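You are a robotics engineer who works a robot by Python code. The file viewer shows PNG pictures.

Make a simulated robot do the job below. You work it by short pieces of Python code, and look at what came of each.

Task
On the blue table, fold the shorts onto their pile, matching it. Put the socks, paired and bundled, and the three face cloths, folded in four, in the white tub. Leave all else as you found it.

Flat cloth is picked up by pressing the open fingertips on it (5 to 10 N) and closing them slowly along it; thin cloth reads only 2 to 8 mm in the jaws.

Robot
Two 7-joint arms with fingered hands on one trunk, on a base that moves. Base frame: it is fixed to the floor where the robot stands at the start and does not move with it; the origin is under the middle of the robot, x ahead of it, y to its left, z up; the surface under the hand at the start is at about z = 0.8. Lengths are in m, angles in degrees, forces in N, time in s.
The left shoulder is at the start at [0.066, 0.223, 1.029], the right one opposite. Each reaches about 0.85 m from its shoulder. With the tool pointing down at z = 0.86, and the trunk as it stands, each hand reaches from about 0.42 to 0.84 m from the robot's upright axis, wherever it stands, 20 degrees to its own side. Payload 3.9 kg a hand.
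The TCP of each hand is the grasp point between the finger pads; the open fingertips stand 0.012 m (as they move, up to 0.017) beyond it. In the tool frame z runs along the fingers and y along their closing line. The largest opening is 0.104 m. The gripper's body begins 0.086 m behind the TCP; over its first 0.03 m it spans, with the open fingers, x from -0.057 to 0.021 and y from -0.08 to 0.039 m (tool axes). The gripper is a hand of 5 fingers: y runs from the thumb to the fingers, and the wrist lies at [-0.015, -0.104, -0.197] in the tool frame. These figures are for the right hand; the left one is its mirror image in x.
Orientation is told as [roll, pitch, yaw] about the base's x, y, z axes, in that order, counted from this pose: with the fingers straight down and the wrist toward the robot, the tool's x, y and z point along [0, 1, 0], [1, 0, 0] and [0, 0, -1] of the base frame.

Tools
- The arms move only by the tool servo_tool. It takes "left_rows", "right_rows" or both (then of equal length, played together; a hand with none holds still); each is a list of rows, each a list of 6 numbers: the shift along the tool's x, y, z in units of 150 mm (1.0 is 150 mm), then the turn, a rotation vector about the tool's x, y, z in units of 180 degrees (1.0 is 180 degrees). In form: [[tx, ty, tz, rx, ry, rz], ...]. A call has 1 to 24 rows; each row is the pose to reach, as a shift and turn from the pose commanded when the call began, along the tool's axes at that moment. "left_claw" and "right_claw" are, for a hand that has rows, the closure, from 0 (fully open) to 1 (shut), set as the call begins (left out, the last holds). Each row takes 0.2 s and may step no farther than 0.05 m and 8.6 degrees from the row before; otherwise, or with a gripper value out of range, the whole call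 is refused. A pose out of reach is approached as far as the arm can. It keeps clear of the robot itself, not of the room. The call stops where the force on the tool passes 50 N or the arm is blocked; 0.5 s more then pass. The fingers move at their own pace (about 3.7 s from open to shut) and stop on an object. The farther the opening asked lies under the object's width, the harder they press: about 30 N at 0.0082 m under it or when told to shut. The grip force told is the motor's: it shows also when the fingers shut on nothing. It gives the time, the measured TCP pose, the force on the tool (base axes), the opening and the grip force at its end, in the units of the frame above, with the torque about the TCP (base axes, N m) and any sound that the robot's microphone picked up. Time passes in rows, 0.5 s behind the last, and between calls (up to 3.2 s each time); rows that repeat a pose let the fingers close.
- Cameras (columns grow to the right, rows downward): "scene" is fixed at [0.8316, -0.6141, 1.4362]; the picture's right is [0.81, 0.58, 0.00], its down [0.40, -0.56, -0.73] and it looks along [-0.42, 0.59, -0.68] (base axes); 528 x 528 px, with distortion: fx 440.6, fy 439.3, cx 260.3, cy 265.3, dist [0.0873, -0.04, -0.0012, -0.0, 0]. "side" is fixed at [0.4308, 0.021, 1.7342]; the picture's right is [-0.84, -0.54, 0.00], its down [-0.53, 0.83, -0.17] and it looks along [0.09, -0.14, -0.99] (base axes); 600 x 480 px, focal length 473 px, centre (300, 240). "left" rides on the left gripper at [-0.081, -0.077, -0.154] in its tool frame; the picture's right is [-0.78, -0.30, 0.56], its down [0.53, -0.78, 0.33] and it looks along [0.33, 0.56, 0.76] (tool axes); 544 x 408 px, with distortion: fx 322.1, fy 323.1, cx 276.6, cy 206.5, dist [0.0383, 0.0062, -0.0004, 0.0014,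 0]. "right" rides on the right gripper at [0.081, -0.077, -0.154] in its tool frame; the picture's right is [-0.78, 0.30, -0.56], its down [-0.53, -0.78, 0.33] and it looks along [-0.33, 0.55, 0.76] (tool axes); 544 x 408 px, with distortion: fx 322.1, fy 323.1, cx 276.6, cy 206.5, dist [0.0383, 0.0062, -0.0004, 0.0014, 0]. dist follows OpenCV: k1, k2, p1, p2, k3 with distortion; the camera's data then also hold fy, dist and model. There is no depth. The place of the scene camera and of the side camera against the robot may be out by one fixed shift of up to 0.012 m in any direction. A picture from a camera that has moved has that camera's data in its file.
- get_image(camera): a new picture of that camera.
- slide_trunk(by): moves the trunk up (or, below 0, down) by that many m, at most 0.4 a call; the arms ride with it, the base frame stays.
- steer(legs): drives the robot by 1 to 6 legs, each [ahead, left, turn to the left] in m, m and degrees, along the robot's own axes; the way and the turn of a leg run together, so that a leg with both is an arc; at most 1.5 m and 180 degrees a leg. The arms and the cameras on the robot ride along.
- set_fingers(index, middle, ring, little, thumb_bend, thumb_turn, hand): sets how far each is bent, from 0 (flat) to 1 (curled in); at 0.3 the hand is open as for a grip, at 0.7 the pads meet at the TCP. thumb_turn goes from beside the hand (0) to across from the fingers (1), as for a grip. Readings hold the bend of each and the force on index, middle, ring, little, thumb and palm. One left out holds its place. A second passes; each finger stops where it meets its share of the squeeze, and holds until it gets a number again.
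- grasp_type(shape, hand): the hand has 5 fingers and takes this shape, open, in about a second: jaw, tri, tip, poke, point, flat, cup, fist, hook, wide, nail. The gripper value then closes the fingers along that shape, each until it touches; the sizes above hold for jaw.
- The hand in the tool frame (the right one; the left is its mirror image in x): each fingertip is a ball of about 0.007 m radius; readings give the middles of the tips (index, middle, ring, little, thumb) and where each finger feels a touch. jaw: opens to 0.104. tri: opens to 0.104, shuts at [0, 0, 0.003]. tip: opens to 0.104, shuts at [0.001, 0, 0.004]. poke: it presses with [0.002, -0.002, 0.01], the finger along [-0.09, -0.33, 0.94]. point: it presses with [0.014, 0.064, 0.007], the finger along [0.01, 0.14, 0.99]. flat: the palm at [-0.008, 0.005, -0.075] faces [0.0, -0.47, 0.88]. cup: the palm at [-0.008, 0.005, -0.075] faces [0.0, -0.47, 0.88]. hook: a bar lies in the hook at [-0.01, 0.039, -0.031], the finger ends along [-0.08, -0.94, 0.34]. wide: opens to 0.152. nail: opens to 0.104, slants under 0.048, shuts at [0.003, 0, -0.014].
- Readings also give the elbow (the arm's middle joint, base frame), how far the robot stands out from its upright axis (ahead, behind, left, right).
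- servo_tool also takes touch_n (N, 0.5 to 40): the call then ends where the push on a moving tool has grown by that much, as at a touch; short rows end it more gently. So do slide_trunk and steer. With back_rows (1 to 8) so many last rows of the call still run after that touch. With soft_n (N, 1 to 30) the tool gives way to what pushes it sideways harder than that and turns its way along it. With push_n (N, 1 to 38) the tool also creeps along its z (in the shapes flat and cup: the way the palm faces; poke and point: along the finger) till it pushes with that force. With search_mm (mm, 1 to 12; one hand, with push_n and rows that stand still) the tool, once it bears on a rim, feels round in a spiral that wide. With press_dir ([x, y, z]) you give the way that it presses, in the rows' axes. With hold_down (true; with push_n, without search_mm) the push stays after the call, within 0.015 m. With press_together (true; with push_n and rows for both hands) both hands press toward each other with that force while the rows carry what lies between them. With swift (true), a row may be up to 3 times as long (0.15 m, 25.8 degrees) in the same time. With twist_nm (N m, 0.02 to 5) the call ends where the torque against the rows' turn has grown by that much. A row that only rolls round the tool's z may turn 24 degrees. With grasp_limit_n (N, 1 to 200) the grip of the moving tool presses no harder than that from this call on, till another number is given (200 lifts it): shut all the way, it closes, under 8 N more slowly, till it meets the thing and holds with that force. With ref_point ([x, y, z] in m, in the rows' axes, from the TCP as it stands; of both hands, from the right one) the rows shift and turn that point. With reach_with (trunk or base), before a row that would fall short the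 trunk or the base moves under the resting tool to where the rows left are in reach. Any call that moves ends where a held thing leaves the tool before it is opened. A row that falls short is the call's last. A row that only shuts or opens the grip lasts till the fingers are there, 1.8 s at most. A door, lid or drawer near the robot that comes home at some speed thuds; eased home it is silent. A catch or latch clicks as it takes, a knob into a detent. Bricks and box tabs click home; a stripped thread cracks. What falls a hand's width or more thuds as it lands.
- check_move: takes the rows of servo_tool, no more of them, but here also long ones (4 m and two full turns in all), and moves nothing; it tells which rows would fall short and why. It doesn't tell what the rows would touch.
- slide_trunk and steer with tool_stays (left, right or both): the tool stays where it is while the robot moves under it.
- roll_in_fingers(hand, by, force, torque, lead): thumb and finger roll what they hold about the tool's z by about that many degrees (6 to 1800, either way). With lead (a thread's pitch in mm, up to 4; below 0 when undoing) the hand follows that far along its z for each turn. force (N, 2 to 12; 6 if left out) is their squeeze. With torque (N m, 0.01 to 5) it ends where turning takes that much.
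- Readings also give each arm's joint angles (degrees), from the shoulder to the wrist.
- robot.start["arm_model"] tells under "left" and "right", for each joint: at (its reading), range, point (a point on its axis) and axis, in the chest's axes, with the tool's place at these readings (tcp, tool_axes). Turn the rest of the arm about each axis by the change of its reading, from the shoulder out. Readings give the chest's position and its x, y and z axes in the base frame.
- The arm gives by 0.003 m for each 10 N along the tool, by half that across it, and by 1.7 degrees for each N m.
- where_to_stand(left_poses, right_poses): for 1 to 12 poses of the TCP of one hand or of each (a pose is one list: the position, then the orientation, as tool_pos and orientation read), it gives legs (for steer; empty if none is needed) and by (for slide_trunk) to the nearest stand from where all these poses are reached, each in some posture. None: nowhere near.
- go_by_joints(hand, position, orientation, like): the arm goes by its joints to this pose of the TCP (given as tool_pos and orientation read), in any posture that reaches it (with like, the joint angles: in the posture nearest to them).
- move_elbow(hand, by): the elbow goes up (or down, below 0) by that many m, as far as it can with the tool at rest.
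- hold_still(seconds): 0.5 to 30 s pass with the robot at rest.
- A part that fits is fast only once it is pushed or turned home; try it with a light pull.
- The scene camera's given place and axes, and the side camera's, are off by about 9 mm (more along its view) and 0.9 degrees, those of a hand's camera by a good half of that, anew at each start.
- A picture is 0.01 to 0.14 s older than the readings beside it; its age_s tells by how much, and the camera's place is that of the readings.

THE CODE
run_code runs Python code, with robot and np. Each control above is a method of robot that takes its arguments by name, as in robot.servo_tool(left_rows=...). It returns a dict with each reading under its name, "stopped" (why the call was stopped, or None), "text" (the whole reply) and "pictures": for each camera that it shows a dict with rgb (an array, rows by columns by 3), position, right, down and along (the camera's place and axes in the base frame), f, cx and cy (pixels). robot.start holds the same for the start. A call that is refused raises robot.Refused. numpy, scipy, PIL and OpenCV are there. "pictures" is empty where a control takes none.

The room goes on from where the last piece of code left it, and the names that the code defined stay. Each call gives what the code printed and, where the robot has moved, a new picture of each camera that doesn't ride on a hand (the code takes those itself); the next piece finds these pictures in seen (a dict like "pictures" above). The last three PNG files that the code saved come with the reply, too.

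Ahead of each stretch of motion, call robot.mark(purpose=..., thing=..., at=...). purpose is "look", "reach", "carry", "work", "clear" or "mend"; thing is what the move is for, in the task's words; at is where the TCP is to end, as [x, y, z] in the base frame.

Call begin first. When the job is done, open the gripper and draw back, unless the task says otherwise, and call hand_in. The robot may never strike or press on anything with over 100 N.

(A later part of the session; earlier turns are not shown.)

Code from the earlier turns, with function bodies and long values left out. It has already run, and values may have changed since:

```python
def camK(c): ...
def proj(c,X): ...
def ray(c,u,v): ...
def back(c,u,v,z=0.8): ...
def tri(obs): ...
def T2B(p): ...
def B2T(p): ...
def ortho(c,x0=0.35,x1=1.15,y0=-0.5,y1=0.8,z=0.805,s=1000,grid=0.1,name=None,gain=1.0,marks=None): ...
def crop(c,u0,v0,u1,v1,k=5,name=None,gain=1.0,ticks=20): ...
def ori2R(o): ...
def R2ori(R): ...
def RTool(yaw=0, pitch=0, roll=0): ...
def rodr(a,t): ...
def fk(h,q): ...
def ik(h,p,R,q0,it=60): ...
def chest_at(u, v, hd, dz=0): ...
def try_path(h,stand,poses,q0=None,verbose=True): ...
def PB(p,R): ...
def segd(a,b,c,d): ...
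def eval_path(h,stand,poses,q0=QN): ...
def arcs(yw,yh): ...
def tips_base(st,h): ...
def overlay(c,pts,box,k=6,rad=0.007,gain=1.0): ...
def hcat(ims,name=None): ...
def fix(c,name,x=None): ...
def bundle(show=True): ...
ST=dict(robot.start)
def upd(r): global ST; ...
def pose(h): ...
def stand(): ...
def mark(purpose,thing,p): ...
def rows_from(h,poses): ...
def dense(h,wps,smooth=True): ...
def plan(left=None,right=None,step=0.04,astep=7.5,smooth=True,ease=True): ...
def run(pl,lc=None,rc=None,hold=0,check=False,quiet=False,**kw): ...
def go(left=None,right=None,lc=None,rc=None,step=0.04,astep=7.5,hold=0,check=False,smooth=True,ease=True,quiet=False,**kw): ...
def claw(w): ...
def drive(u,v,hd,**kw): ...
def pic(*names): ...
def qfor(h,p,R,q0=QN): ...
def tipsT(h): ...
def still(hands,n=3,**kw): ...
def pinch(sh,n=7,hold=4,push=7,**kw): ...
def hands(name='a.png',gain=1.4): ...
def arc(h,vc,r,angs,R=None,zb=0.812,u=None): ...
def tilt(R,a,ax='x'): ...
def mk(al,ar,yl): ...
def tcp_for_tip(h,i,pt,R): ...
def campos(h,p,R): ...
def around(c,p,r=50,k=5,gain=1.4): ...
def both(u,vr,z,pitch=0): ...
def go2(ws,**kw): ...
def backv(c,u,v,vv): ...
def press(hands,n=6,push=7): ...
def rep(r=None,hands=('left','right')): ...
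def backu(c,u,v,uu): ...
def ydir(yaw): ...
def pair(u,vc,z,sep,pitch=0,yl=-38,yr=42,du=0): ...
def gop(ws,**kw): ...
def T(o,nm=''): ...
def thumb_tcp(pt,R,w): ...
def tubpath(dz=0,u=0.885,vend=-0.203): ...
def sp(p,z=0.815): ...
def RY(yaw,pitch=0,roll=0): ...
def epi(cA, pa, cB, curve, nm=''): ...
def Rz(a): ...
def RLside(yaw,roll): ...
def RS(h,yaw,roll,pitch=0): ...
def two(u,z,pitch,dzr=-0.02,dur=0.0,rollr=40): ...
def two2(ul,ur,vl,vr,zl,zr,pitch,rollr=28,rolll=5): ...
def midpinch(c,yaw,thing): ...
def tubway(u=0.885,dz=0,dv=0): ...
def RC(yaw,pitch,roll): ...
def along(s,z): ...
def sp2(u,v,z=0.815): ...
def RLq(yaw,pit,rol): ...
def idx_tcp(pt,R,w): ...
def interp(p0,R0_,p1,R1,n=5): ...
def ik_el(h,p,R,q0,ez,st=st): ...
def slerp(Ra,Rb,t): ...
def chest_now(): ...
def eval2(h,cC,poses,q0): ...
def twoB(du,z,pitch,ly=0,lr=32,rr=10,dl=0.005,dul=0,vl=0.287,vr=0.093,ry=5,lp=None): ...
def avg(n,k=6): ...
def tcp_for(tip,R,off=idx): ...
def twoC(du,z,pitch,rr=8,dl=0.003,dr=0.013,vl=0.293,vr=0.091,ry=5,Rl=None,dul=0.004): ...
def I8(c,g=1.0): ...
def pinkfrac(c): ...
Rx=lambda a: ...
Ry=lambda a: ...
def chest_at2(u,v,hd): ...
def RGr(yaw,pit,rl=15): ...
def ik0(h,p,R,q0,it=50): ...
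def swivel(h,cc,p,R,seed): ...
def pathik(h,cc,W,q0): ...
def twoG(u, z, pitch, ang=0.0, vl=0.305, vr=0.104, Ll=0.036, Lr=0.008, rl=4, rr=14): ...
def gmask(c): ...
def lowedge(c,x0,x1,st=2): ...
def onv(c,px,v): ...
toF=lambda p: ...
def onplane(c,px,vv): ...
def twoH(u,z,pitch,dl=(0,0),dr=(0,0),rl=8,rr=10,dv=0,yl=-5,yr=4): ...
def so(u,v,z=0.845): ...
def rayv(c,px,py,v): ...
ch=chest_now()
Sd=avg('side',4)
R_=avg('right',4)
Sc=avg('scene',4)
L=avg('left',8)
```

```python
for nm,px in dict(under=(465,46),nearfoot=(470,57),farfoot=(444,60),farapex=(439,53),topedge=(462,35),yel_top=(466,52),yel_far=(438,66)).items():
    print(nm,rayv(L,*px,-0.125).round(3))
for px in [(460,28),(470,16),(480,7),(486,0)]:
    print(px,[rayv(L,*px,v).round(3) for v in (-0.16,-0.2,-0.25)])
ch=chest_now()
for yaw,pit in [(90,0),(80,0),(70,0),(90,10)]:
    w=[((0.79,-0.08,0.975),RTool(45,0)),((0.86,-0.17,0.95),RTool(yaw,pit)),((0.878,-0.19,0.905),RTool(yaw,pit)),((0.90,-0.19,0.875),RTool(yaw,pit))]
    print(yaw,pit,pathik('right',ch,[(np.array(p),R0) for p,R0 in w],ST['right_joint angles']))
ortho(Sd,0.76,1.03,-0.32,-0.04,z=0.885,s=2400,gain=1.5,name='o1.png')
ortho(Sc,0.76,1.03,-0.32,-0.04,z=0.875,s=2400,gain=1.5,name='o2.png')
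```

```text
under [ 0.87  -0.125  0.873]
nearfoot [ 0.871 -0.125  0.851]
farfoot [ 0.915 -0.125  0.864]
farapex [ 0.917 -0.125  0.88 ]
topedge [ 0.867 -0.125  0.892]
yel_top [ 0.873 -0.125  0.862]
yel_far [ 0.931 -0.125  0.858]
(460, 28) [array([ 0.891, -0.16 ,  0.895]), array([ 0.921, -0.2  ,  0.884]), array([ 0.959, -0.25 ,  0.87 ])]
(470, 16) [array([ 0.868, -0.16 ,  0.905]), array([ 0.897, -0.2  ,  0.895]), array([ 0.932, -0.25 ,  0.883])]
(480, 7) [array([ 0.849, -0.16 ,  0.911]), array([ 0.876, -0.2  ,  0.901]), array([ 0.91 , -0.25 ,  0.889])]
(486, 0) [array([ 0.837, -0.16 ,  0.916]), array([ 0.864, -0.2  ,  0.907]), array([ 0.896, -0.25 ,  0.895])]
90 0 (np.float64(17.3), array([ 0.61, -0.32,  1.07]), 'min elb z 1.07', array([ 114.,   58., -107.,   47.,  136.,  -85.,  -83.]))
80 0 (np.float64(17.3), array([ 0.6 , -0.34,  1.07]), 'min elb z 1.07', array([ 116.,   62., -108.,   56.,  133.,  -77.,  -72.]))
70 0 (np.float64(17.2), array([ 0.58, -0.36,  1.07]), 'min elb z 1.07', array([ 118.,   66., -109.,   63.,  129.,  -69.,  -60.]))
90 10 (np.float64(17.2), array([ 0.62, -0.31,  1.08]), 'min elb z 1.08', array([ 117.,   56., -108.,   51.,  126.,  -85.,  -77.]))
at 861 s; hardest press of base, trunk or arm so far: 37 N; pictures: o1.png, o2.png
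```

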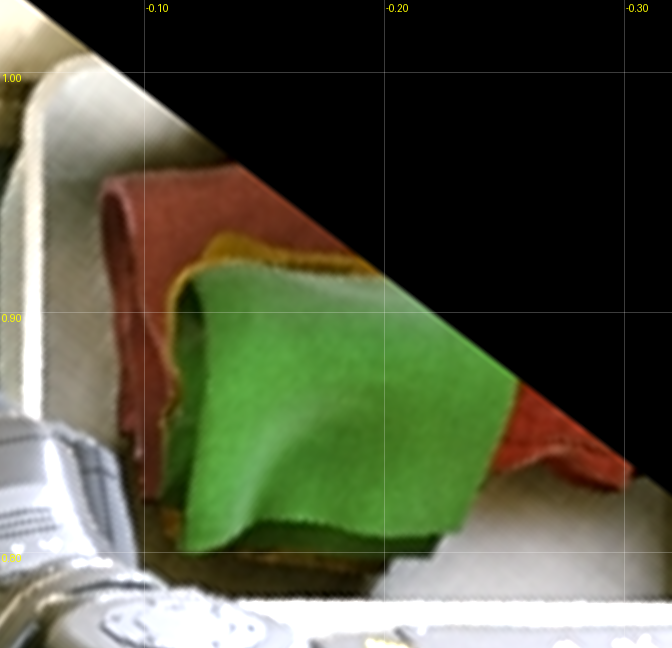

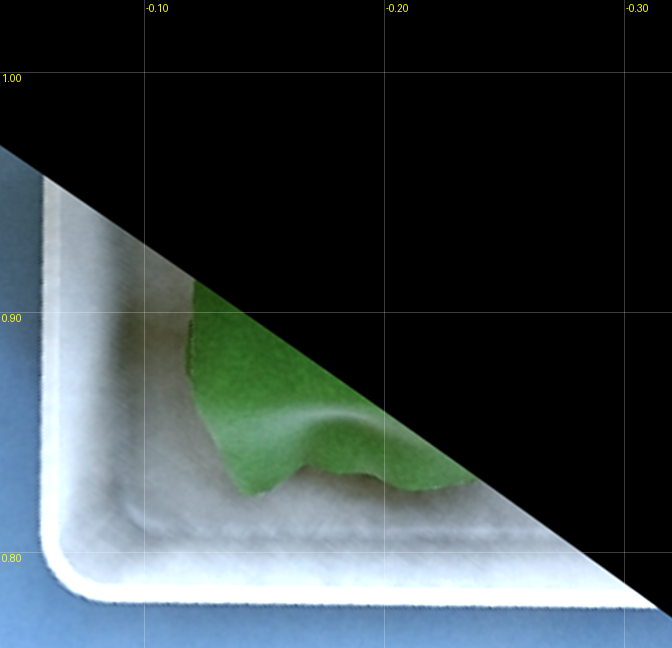

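```python
mark('reach','green face cloth',(0.868,-0.19,0.915))
r=go(right=[((0.79,-0.08,0.975),RTool(45,0)),((0.85,-0.17,0.955),RTool(85,0)),((0.866,-0.19,0.917),RTool(90,0))],rc=claw(0.066),step=0.025,astep=6)
Sd=avg('side',2);R_=avg('right',3);L=avg('left',4)
hcat([crop(L,420,0,544,90,7,gain=1.25),crop(R_,60,60,460,408,2,gain=1.4)],'h.png')
print(tipsT('right'))
```

```text
> hardest press of base, trunk or arm so far: 37 N
  > stops so far: 1
right t=864.9 [ 0.8668 -0.19    0.9175] rpy [-0.1  0.  90.2] F [-0.4  1.4 -0.5] w 0.0684 g 0.0 q [ 122   65 -107   61  132  -86  -74] elb [ 0.58 -0.35  1.08]
[[ 0.8610583  -0.14985091  0.91339023]
 [ 0.8775587  -0.14979331  0.91311903]
 [ 0.89485019 -0.14973295  0.91794922]
 [ 0.91002302 -0.14747997  0.92907573]
 [ 0.86673838 -0.23073157  0.91469966]]
at 866 s; hardest press of base, trunk or arm so far: 37 N; pictures: scene, side, h.png
```

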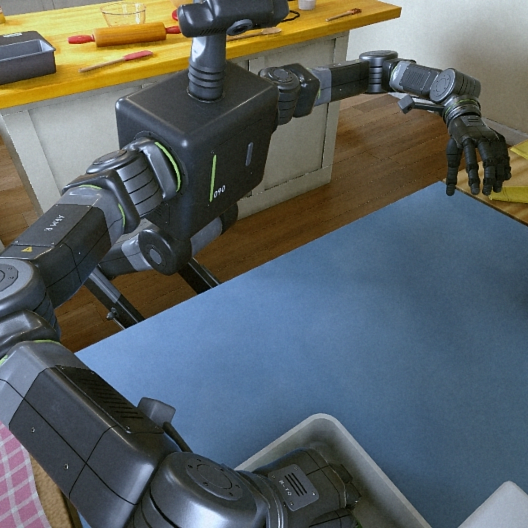

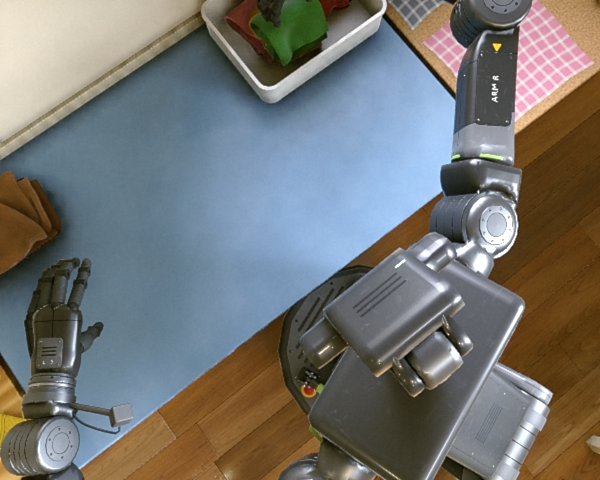

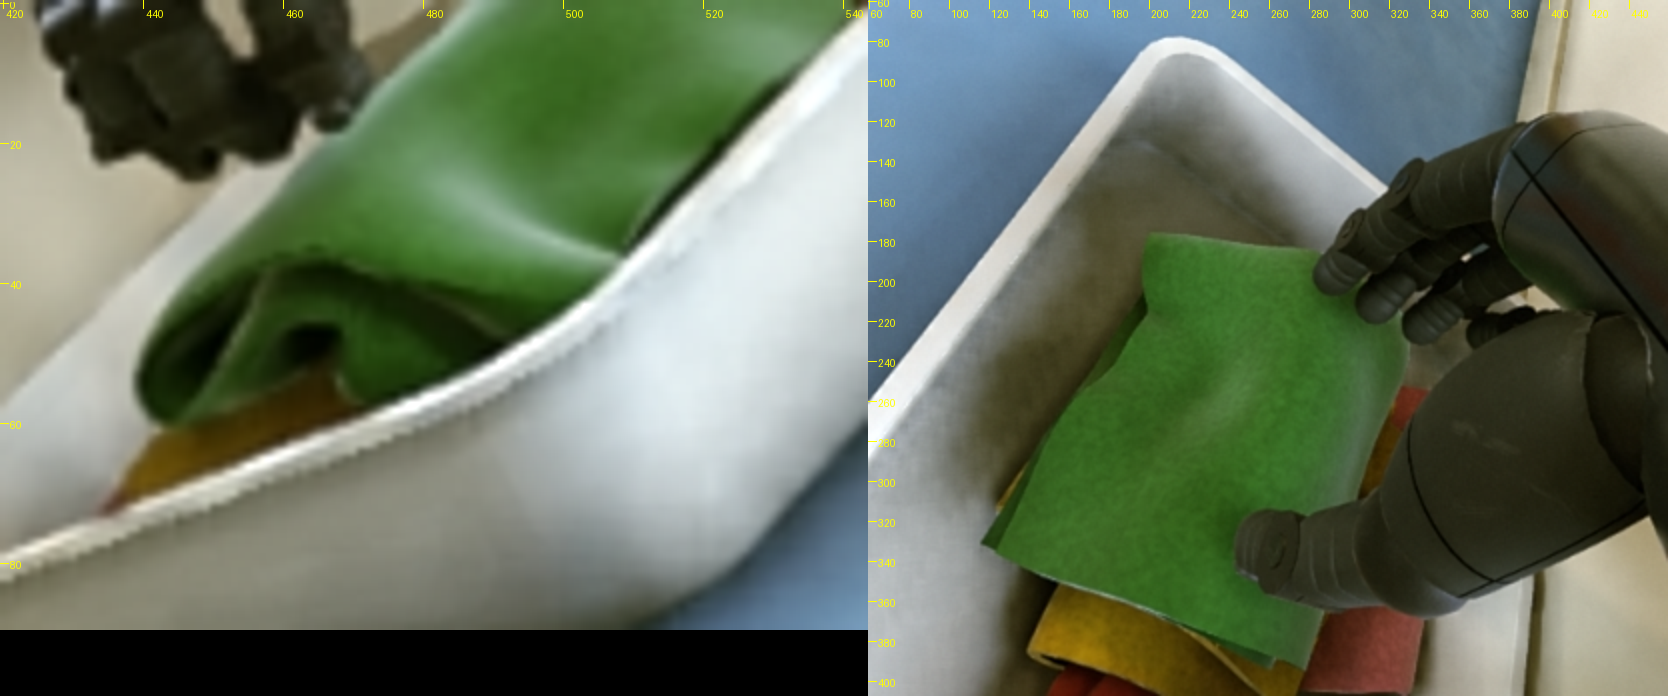

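```python
mark('work','green face cloth',(0.897,-0.19,0.881))
r=go(right=[((0.868,-0.19,0.901),RTool(90,0)),((0.879,-0.19,0.890),RTool(90,0)),((0.897,-0.19,0.881),RTool(90,0))],step=0.005,touch_n=7)
Sd=avg('side',2);R_=avg('right',3);L=avg('left',4)
hcat([crop(L,420,0,544,90,7,gain=1.25),crop(R_,60,60,460,408,2,gain=1.4)],'h.png')
print(tipsT('right'),ST['right_finger forces'])
```

```text
> hardest press of base, trunk or arm so far: 37 N
  > stops so far: 1
right t=869.0 [ 0.8964 -0.1902  0.8814] rpy [-0.1  0.  90.2] F [-1.   1.1  0.9] w 0.0403 g 0.3 q [ 115   59 -106   50  134  -85  -81] elb [ 0.61 -0.33  1.07]
[[ 0.89098087 -0.16318739  0.87789076]
 [ 0.90658232 -0.16373293  0.87821798]
 [ 0.92259075 -0.16767708  0.8813459 ]
 [ 0.9387662  -0.16642061  0.89297416]
 [ 0.89526584 -0.21707276  0.87969791]] [0.1, 0.0, 0.0, 0.1, 0.1, 0.0]
at 870 s; hardest press of base, trunk or arm so far: 37 N; pictures: scene, side, h.png
```

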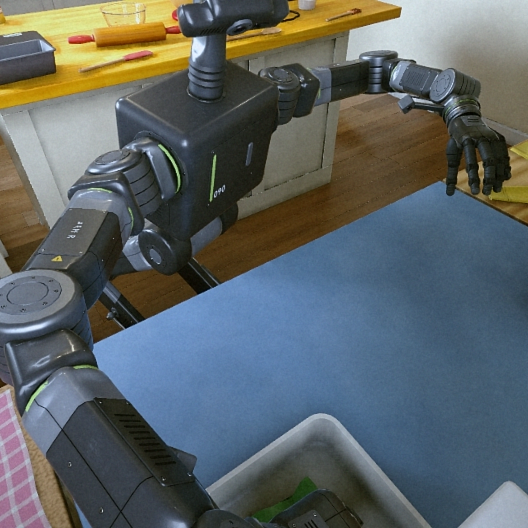

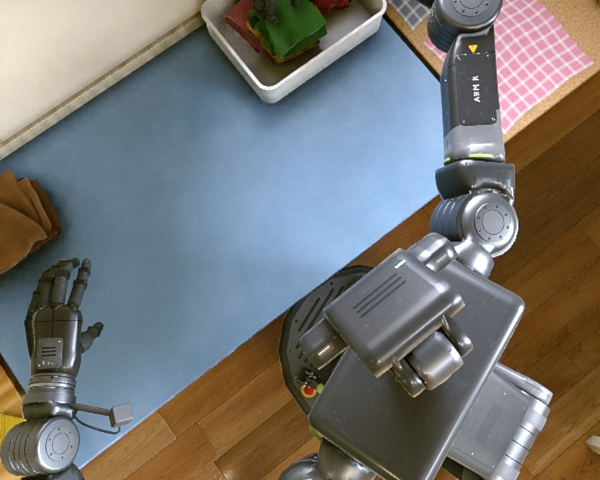

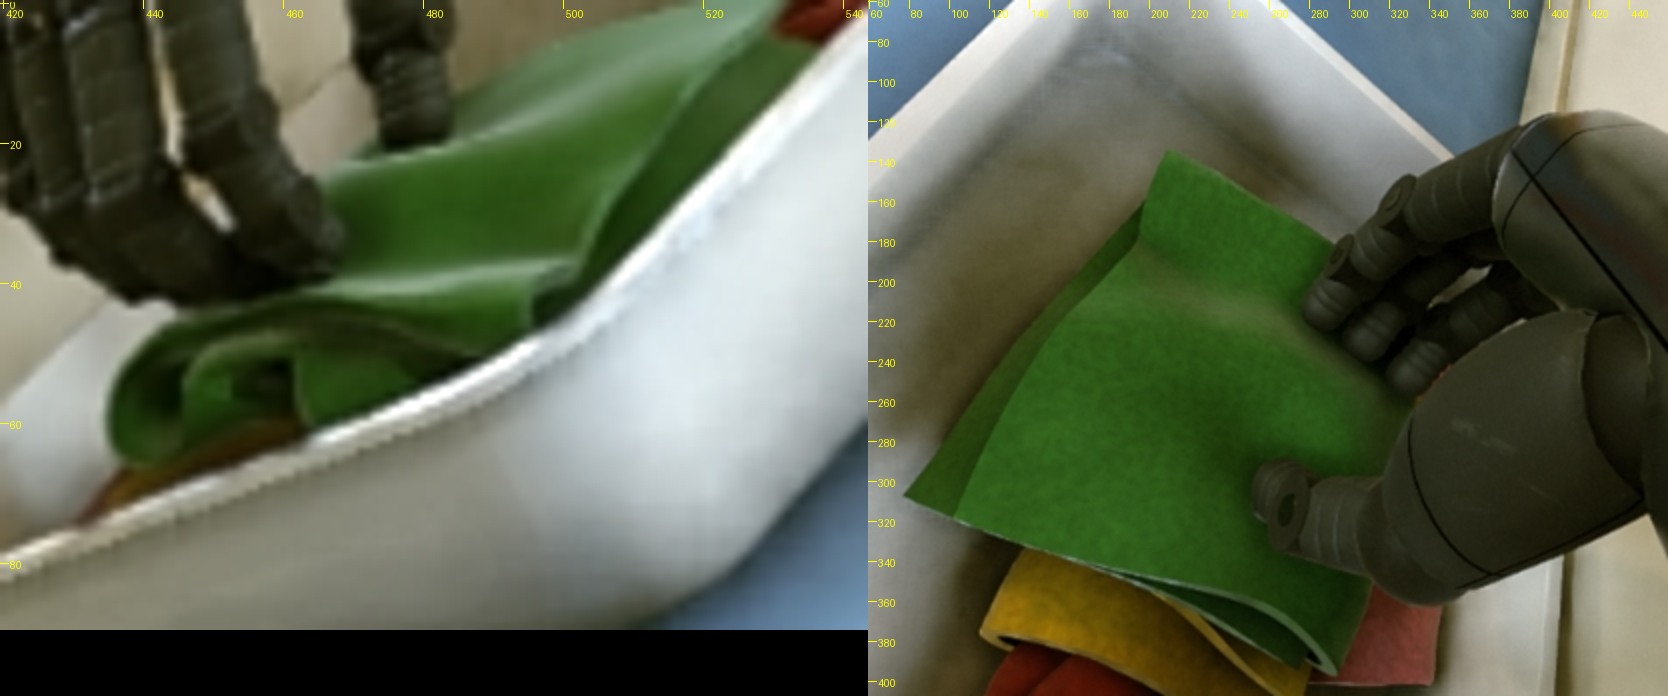

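```python
print(claw(0.066),claw(0.062),claw(0.04))
t=r['text'] if isinstance(r,dict) else str(r)
print('\n'.join(l for l in t.split('\n') if l.startswith('right') or not l.startswith('left')))
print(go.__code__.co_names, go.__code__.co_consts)
```

```text
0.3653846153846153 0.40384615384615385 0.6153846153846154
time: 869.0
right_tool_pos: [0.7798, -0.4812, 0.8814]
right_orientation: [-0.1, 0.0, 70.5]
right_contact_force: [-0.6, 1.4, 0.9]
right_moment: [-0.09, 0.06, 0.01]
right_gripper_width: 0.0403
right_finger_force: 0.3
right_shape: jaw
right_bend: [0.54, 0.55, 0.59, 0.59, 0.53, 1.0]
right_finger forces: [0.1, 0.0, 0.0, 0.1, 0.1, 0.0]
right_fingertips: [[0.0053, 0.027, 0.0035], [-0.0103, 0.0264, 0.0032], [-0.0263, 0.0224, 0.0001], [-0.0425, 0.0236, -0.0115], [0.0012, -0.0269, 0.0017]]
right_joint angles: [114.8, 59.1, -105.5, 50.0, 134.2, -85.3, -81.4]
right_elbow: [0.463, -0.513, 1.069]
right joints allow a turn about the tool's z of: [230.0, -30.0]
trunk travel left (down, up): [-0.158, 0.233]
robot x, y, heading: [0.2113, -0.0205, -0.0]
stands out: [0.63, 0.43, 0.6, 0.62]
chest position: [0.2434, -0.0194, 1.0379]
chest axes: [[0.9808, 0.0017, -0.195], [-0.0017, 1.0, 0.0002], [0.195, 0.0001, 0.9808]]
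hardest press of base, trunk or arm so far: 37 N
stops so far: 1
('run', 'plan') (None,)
at 870 s; hardest press of base, trunk or arm so far: 37 N; pictures: none, as the robot has not moved
```

```python
mark('work','green face cloth',(0.903,-0.19,0.879))
r=go(right=[((0.903,-0.19,0.879),RTool(90,0))],rc=claw(0.085),step=0.002,hold=5)
Sd=avg('side',2);R_=avg('right',3);L=avg('left',4)
hcat([crop(L,420,0,544,90,7,gain=1.25),crop(R_,60,60,460,408,2,gain=1.4)],'h.png')
print(tipsT('right'),ST['right_finger forces'])
```

```text
> hardest press of base, trunk or arm so far: 37 N
  > stops so far: 1
right t=872.7 [ 0.903  -0.19    0.8792] rpy [-0.1  0.  89.7] F [-0.3  1.6  0.1] w 0.0695 g 0.2 q [ 114   58 -105   47  134  -86  -82] elb [ 0.61 -0.32  1.07]
[[ 0.89703896 -0.14729029  0.87508919]
 [ 0.91403224 -0.14867929  0.87491886]
 [ 0.93010163 -0.15316349  0.87914695]
 [ 0.94609091 -0.15104718  0.89177486]
 [ 0.90308612 -0.23342313  0.87620053]] [0.1, 0.1, 0.1, 0.0, 0.1, 0.0]
at 874 s; hardest press of base, trunk or arm so far: 37 N; pictures: scene, side, h.png
```

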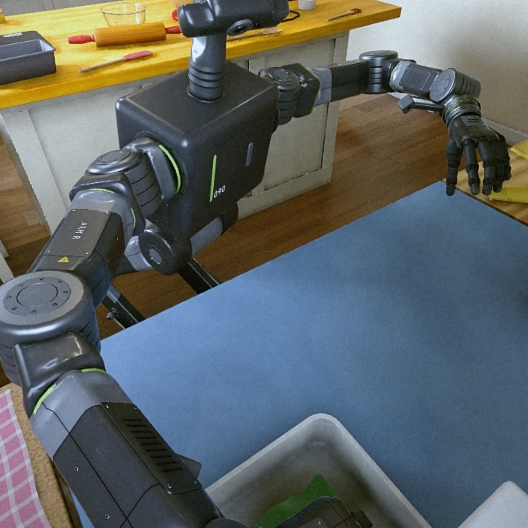

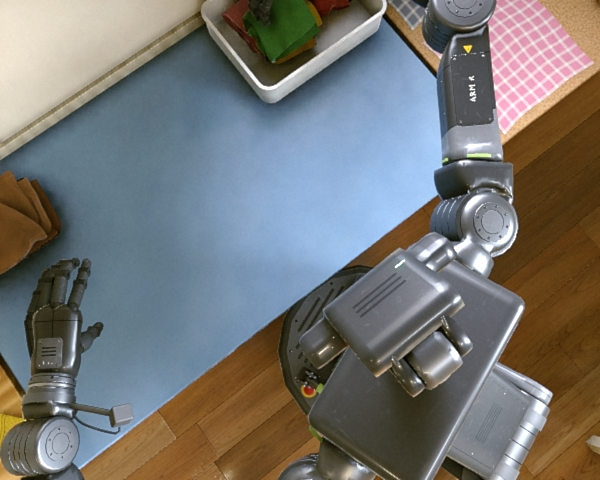

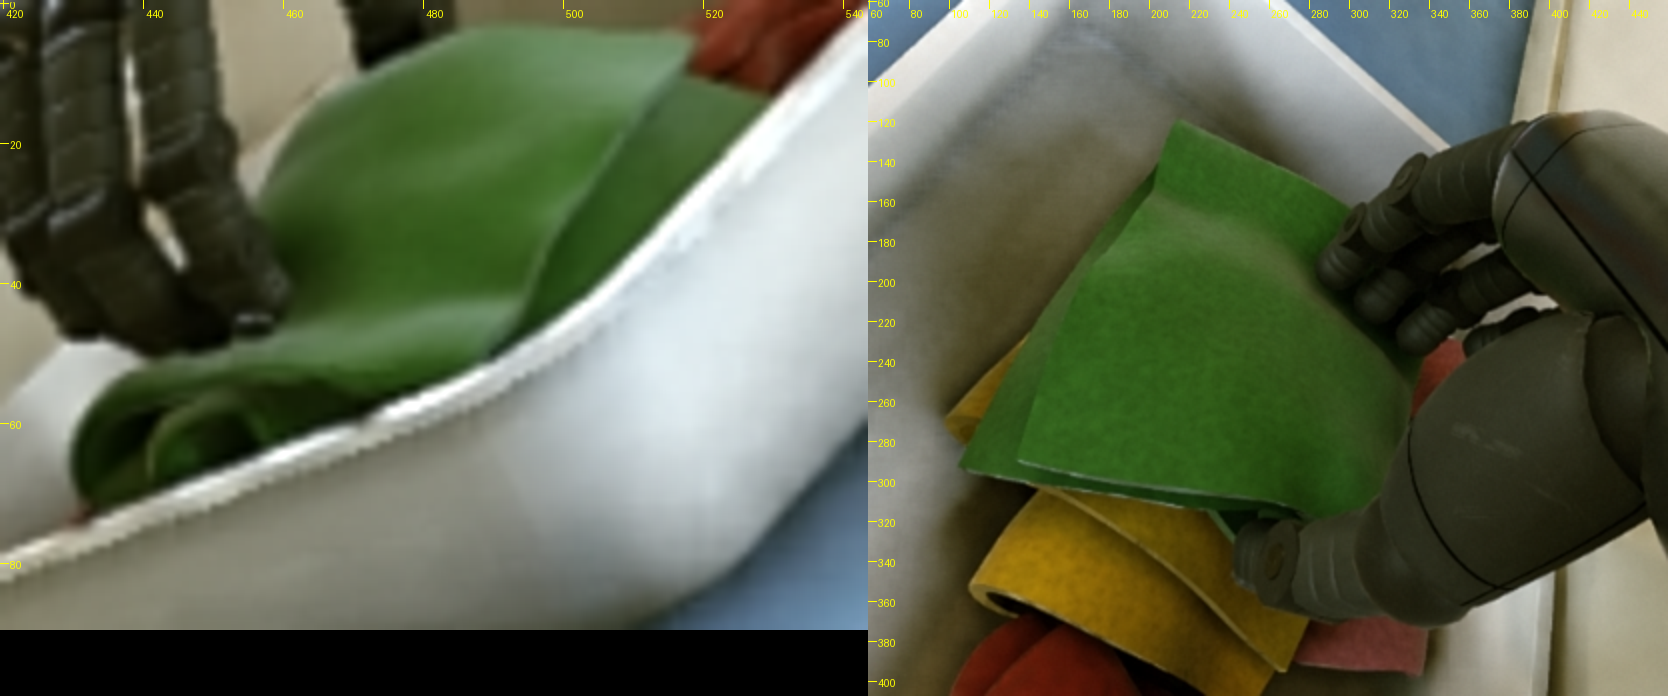

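```python
mark('clear','green face cloth',(0.885,-0.19,0.94))
r=go(right=[((0.903,-0.19,0.91),RTool(90,0)),((0.885,-0.19,0.94),RTool(88,0))],step=0.015)
```

```text
> hardest press of base, trunk or arm so far: 37 N
  > stops so far: 1
right t=875.6 [ 0.8853 -0.1901  0.939 ] rpy [ 0.   0.1 88. ] F [-0.   0.9 -0.7] w 0.0828 g 0.0 q [ 122   60 -105   53  132  -89  -74] elb [ 0.6  -0.34  1.09]
at 876 s; hardest press of base, trunk or arm so far: 37 N; pictures: scene, side
```

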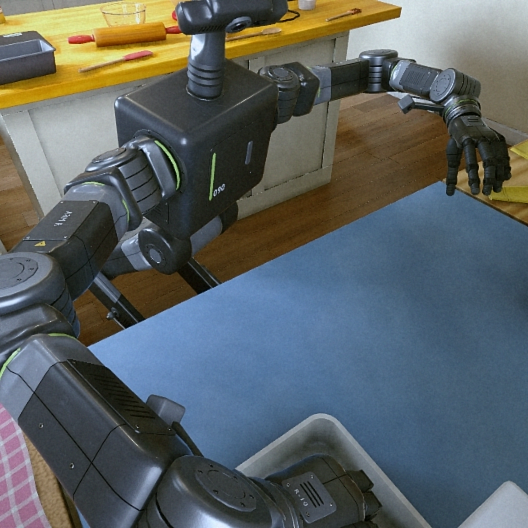

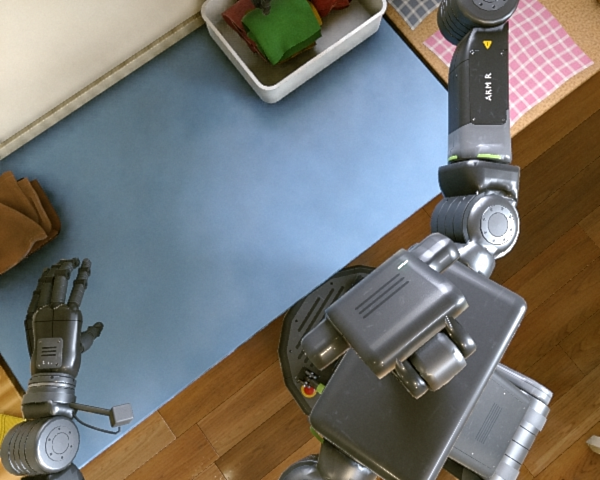

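```python
Sd=avg('side',3);R_=avg('right',3);L=avg('left',4);Sc=avg('scene',2)
hcat([crop(L,410,0,544,90,7,gain=1.25),crop(R_,60,60,460,408,2,gain=1.4)],'h.png')
crop(Sd,195,0,365,110,7,gain=1.3,name='h2.png')
print(ST['right_gripper_width'])
```

```text
0.0828
at 878 s; hardest press of base, trunk or arm so far: 37 N; pictures: h.png, h2.png
```

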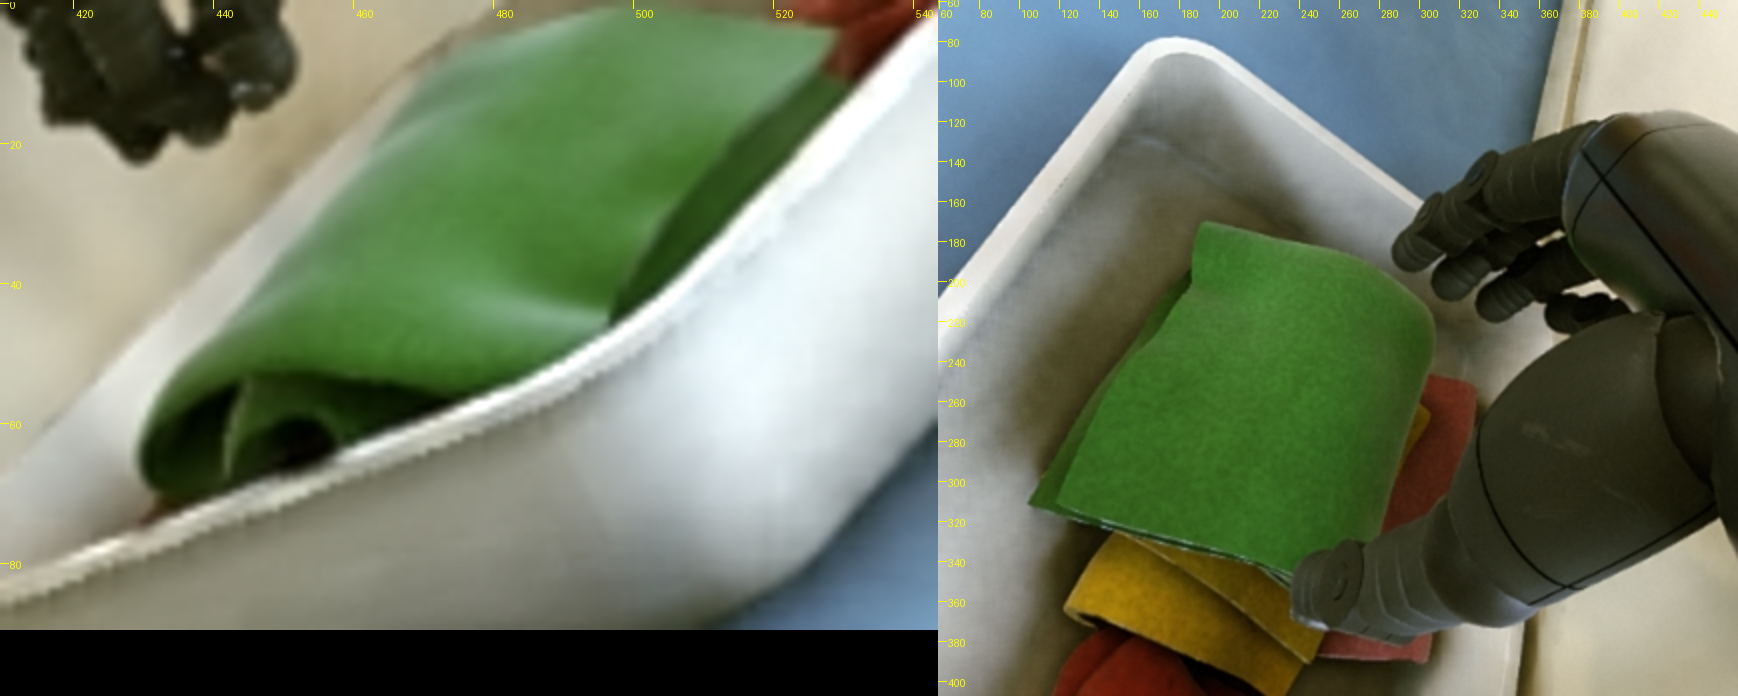

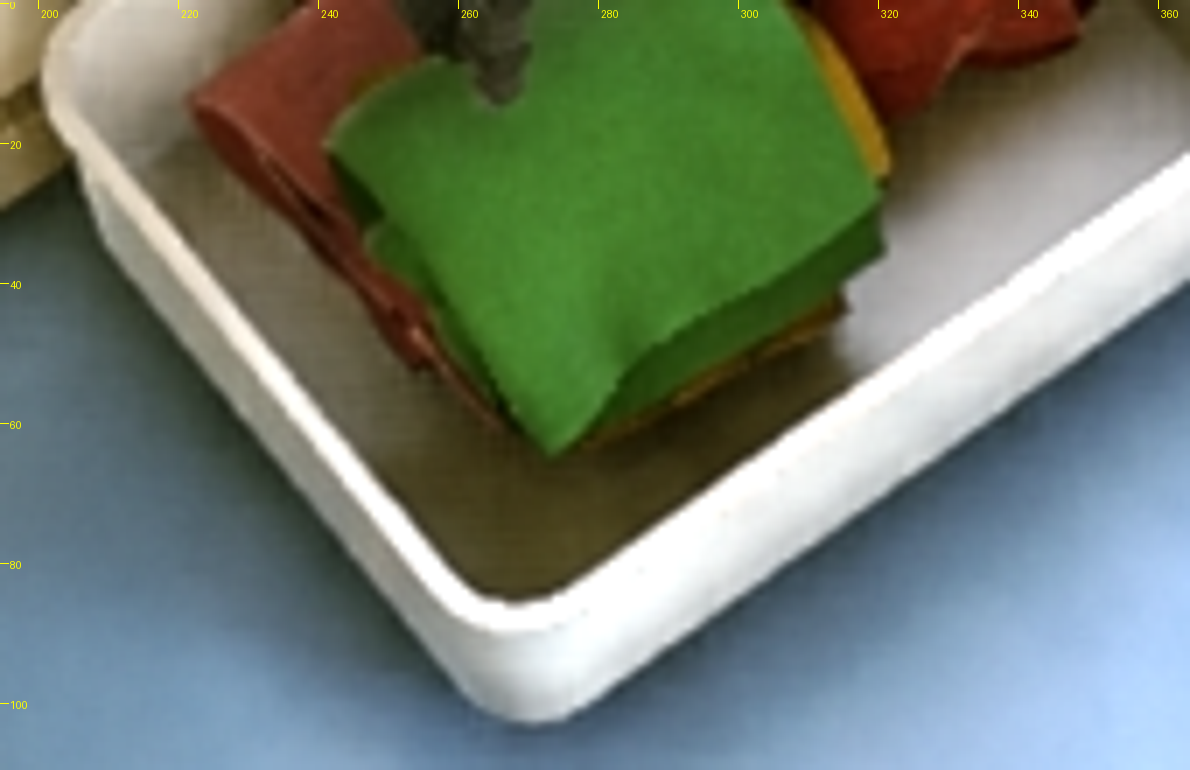

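```python
ortho(R_,0.76,1.03,-0.32,-0.04,z=0.85,s=2600,gain=1.6,name='o1.png')
for nm,a,b in [('g NL top',(192,171),(273.5,64.5)),('g NR 2nd',(105,311),(321,35.5)),('g NR top',(119,311),(320,27.5)),('y NR low',(123,362),(321.5,24))]:
    T([(R_,*a),(Sd,*b)],nm)
for px in [(450,38),(462,22),(470,10),(484,3)]:
    print(px,[rayv(L,*px,v).round(3) for v in (-0.14,-0.17,-0.2,-0.235)])
print(rayv(L,450,53,-0.108).round(3),rayv(L,430,65,-0.108).round(3))
crop(R_,90,280,330,408,6,gain=1.8,name='h2.png')
```

```text
g NL top [ 0.832 -0.114  0.845] [[2.2, 0.2], [0.7, 0.5]]
g NR 2nd [ 0.828 -0.233  0.839] [[2.1, -0.5], [0.5, 0.2]]
g NR top [ 0.833 -0.233  0.86 ] [[2.0, -0.4], [0.5, 0.2]]
y NR low [ 0.855 -0.256  0.827] [[1.2, -0.3], [0.3, 0.1]]
(450, 38) [array([ 0.898, -0.14 ,  0.892]), array([ 0.922, -0.17 ,  0.883]), array([ 0.946, -0.2  ,  0.874]), array([ 0.974, -0.235,  0.864])]
(462, 22) [array([ 0.869, -0.14 ,  0.907]), array([ 0.891, -0.17 ,  0.899]), array([ 0.913, -0.2  ,  0.892]), array([ 0.939, -0.235,  0.883])]
(470, 10) [array([ 0.85 , -0.14 ,  0.918]), array([ 0.871, -0.17 ,  0.911]), array([ 0.892, -0.2  ,  0.904]), array([ 0.917, -0.235,  0.896])]
(484, 3) [array([ 0.828, -0.14 ,  0.917]), array([ 0.848, -0.17 ,  0.91 ]), array([ 0.868, -0.2  ,  0.903]), array([ 0.891, -0.235,  0.895])]
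[ 0.885 -0.108  0.877] [ 0.929 -0.108  0.871]
at 878 s; hardest press of base, trunk or arm so far: 37 N; pictures: o1.png, h2.png
```

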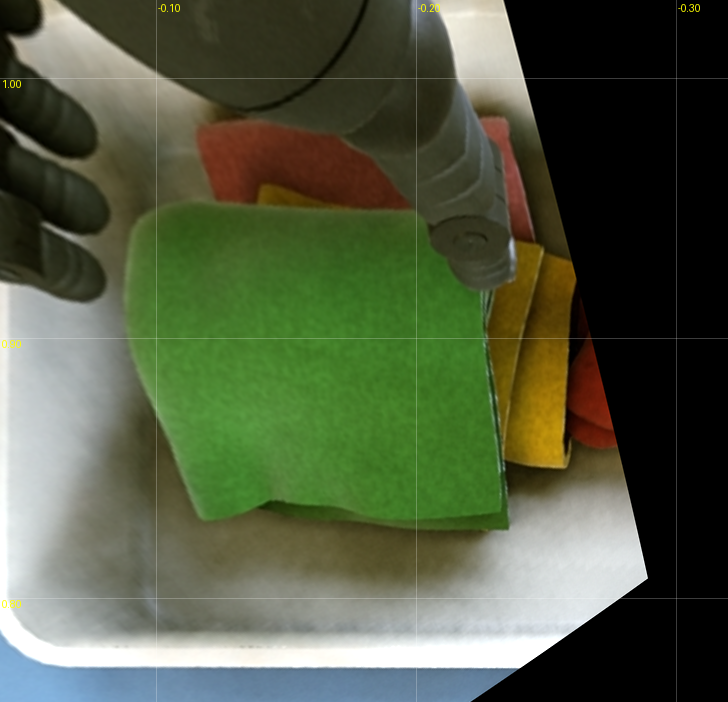

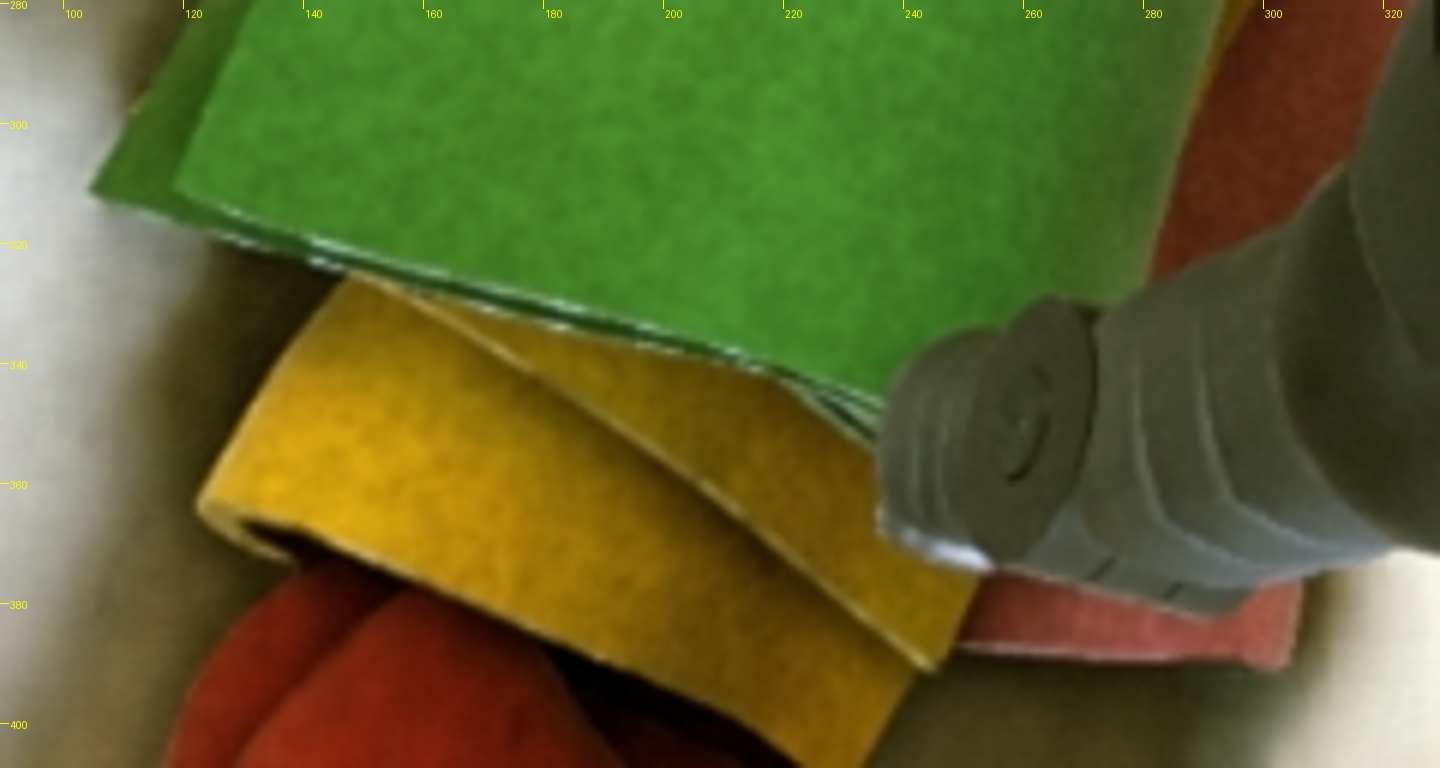

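```python
ch=chest_now()
w=[((0.83,-0.13,0.97),RTool(70,0)),((0.71,0.03,0.985),RTool(45,0))]
print(pathik('right',ch,[(np.array(p),R0) for p,R0 in w],ST['right_joint angles']))
mark('clear','white tub',(0.71,0.03,0.985))
r=go(right=w,rc=0,step=0.03,astep=6)
```

```text
(np.float64(22.7), array([ 0.57, -0.35,  1.15]), 'min elb z 1.09', array([ 143.,   60., -110.,  121.,   95.,  -64.,   37.]))
  > hardest press of base, trunk or arm so far: 37 N
  > stops so far: 1
right t=881.4 [0.7105 0.0294 0.9858] rpy [ 0.2  0.3 44.9] F [-0.3  1.1 -0.5] w 0.1022 g 0.1 q [ 144   60 -111  121   96  -64   37] elb [ 0.57 -0.35  1.15]
at 882 s; hardest press of base, trunk or arm so far: 37 N; pictures: scene, side
```

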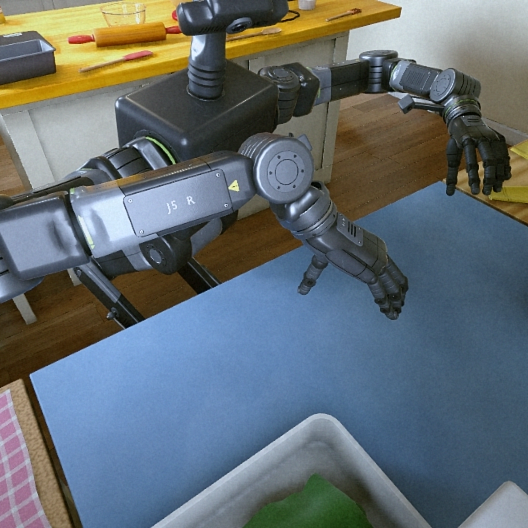

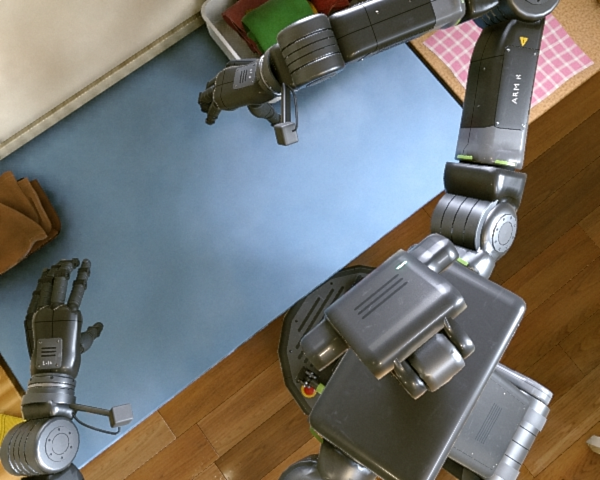

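```python
Sd=avg('side',3);R_=avg('right',3);L=avg('left',3);Sc=avg('scene',3)
s0=robot.start['pictures']
hcat([crop(s0['side'],0,0,600,480,1),crop(Sd,0,0,600,480,1)],'h.png')
hcat([crop(s0['scene'],0,0,528,528,1),crop(Sc,0,0,528,528,1),crop(L,410,0,544,90,5,gain=1.25)],'h2.png')
print(ST['left_gripper_width'],ST['right_gripper_width'])
```

```text
0.098 0.1022
at 884 s; hardest press of base, trunk or arm so far: 37 N; pictures: h.png, h2.png
```

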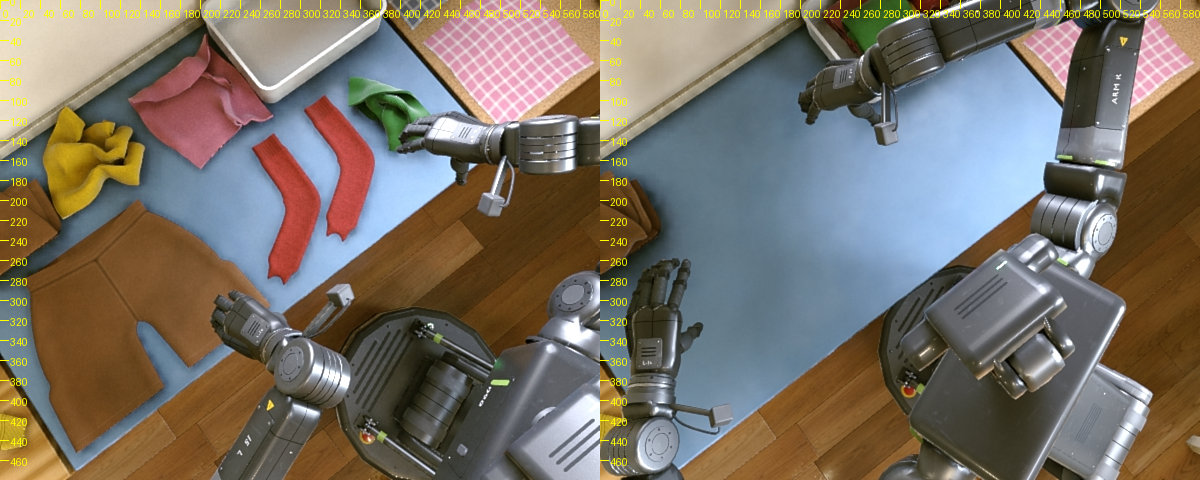

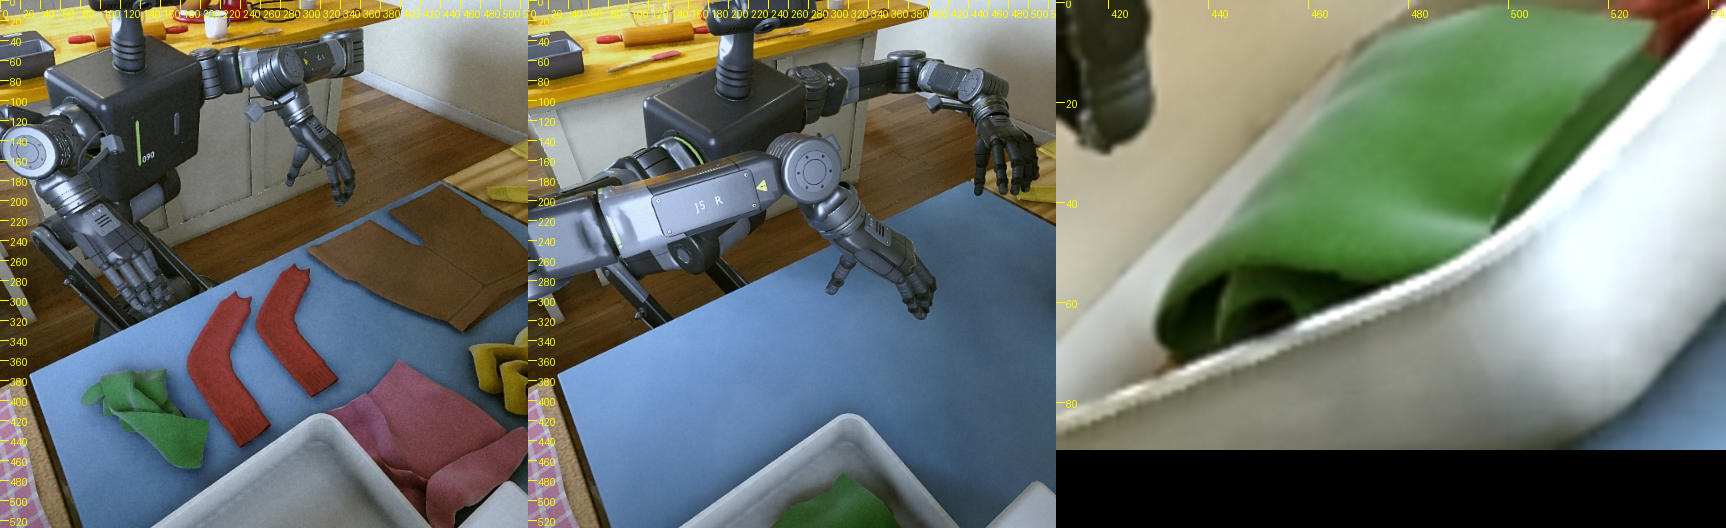

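Request:
hand_in()

```text
Handed in.
```

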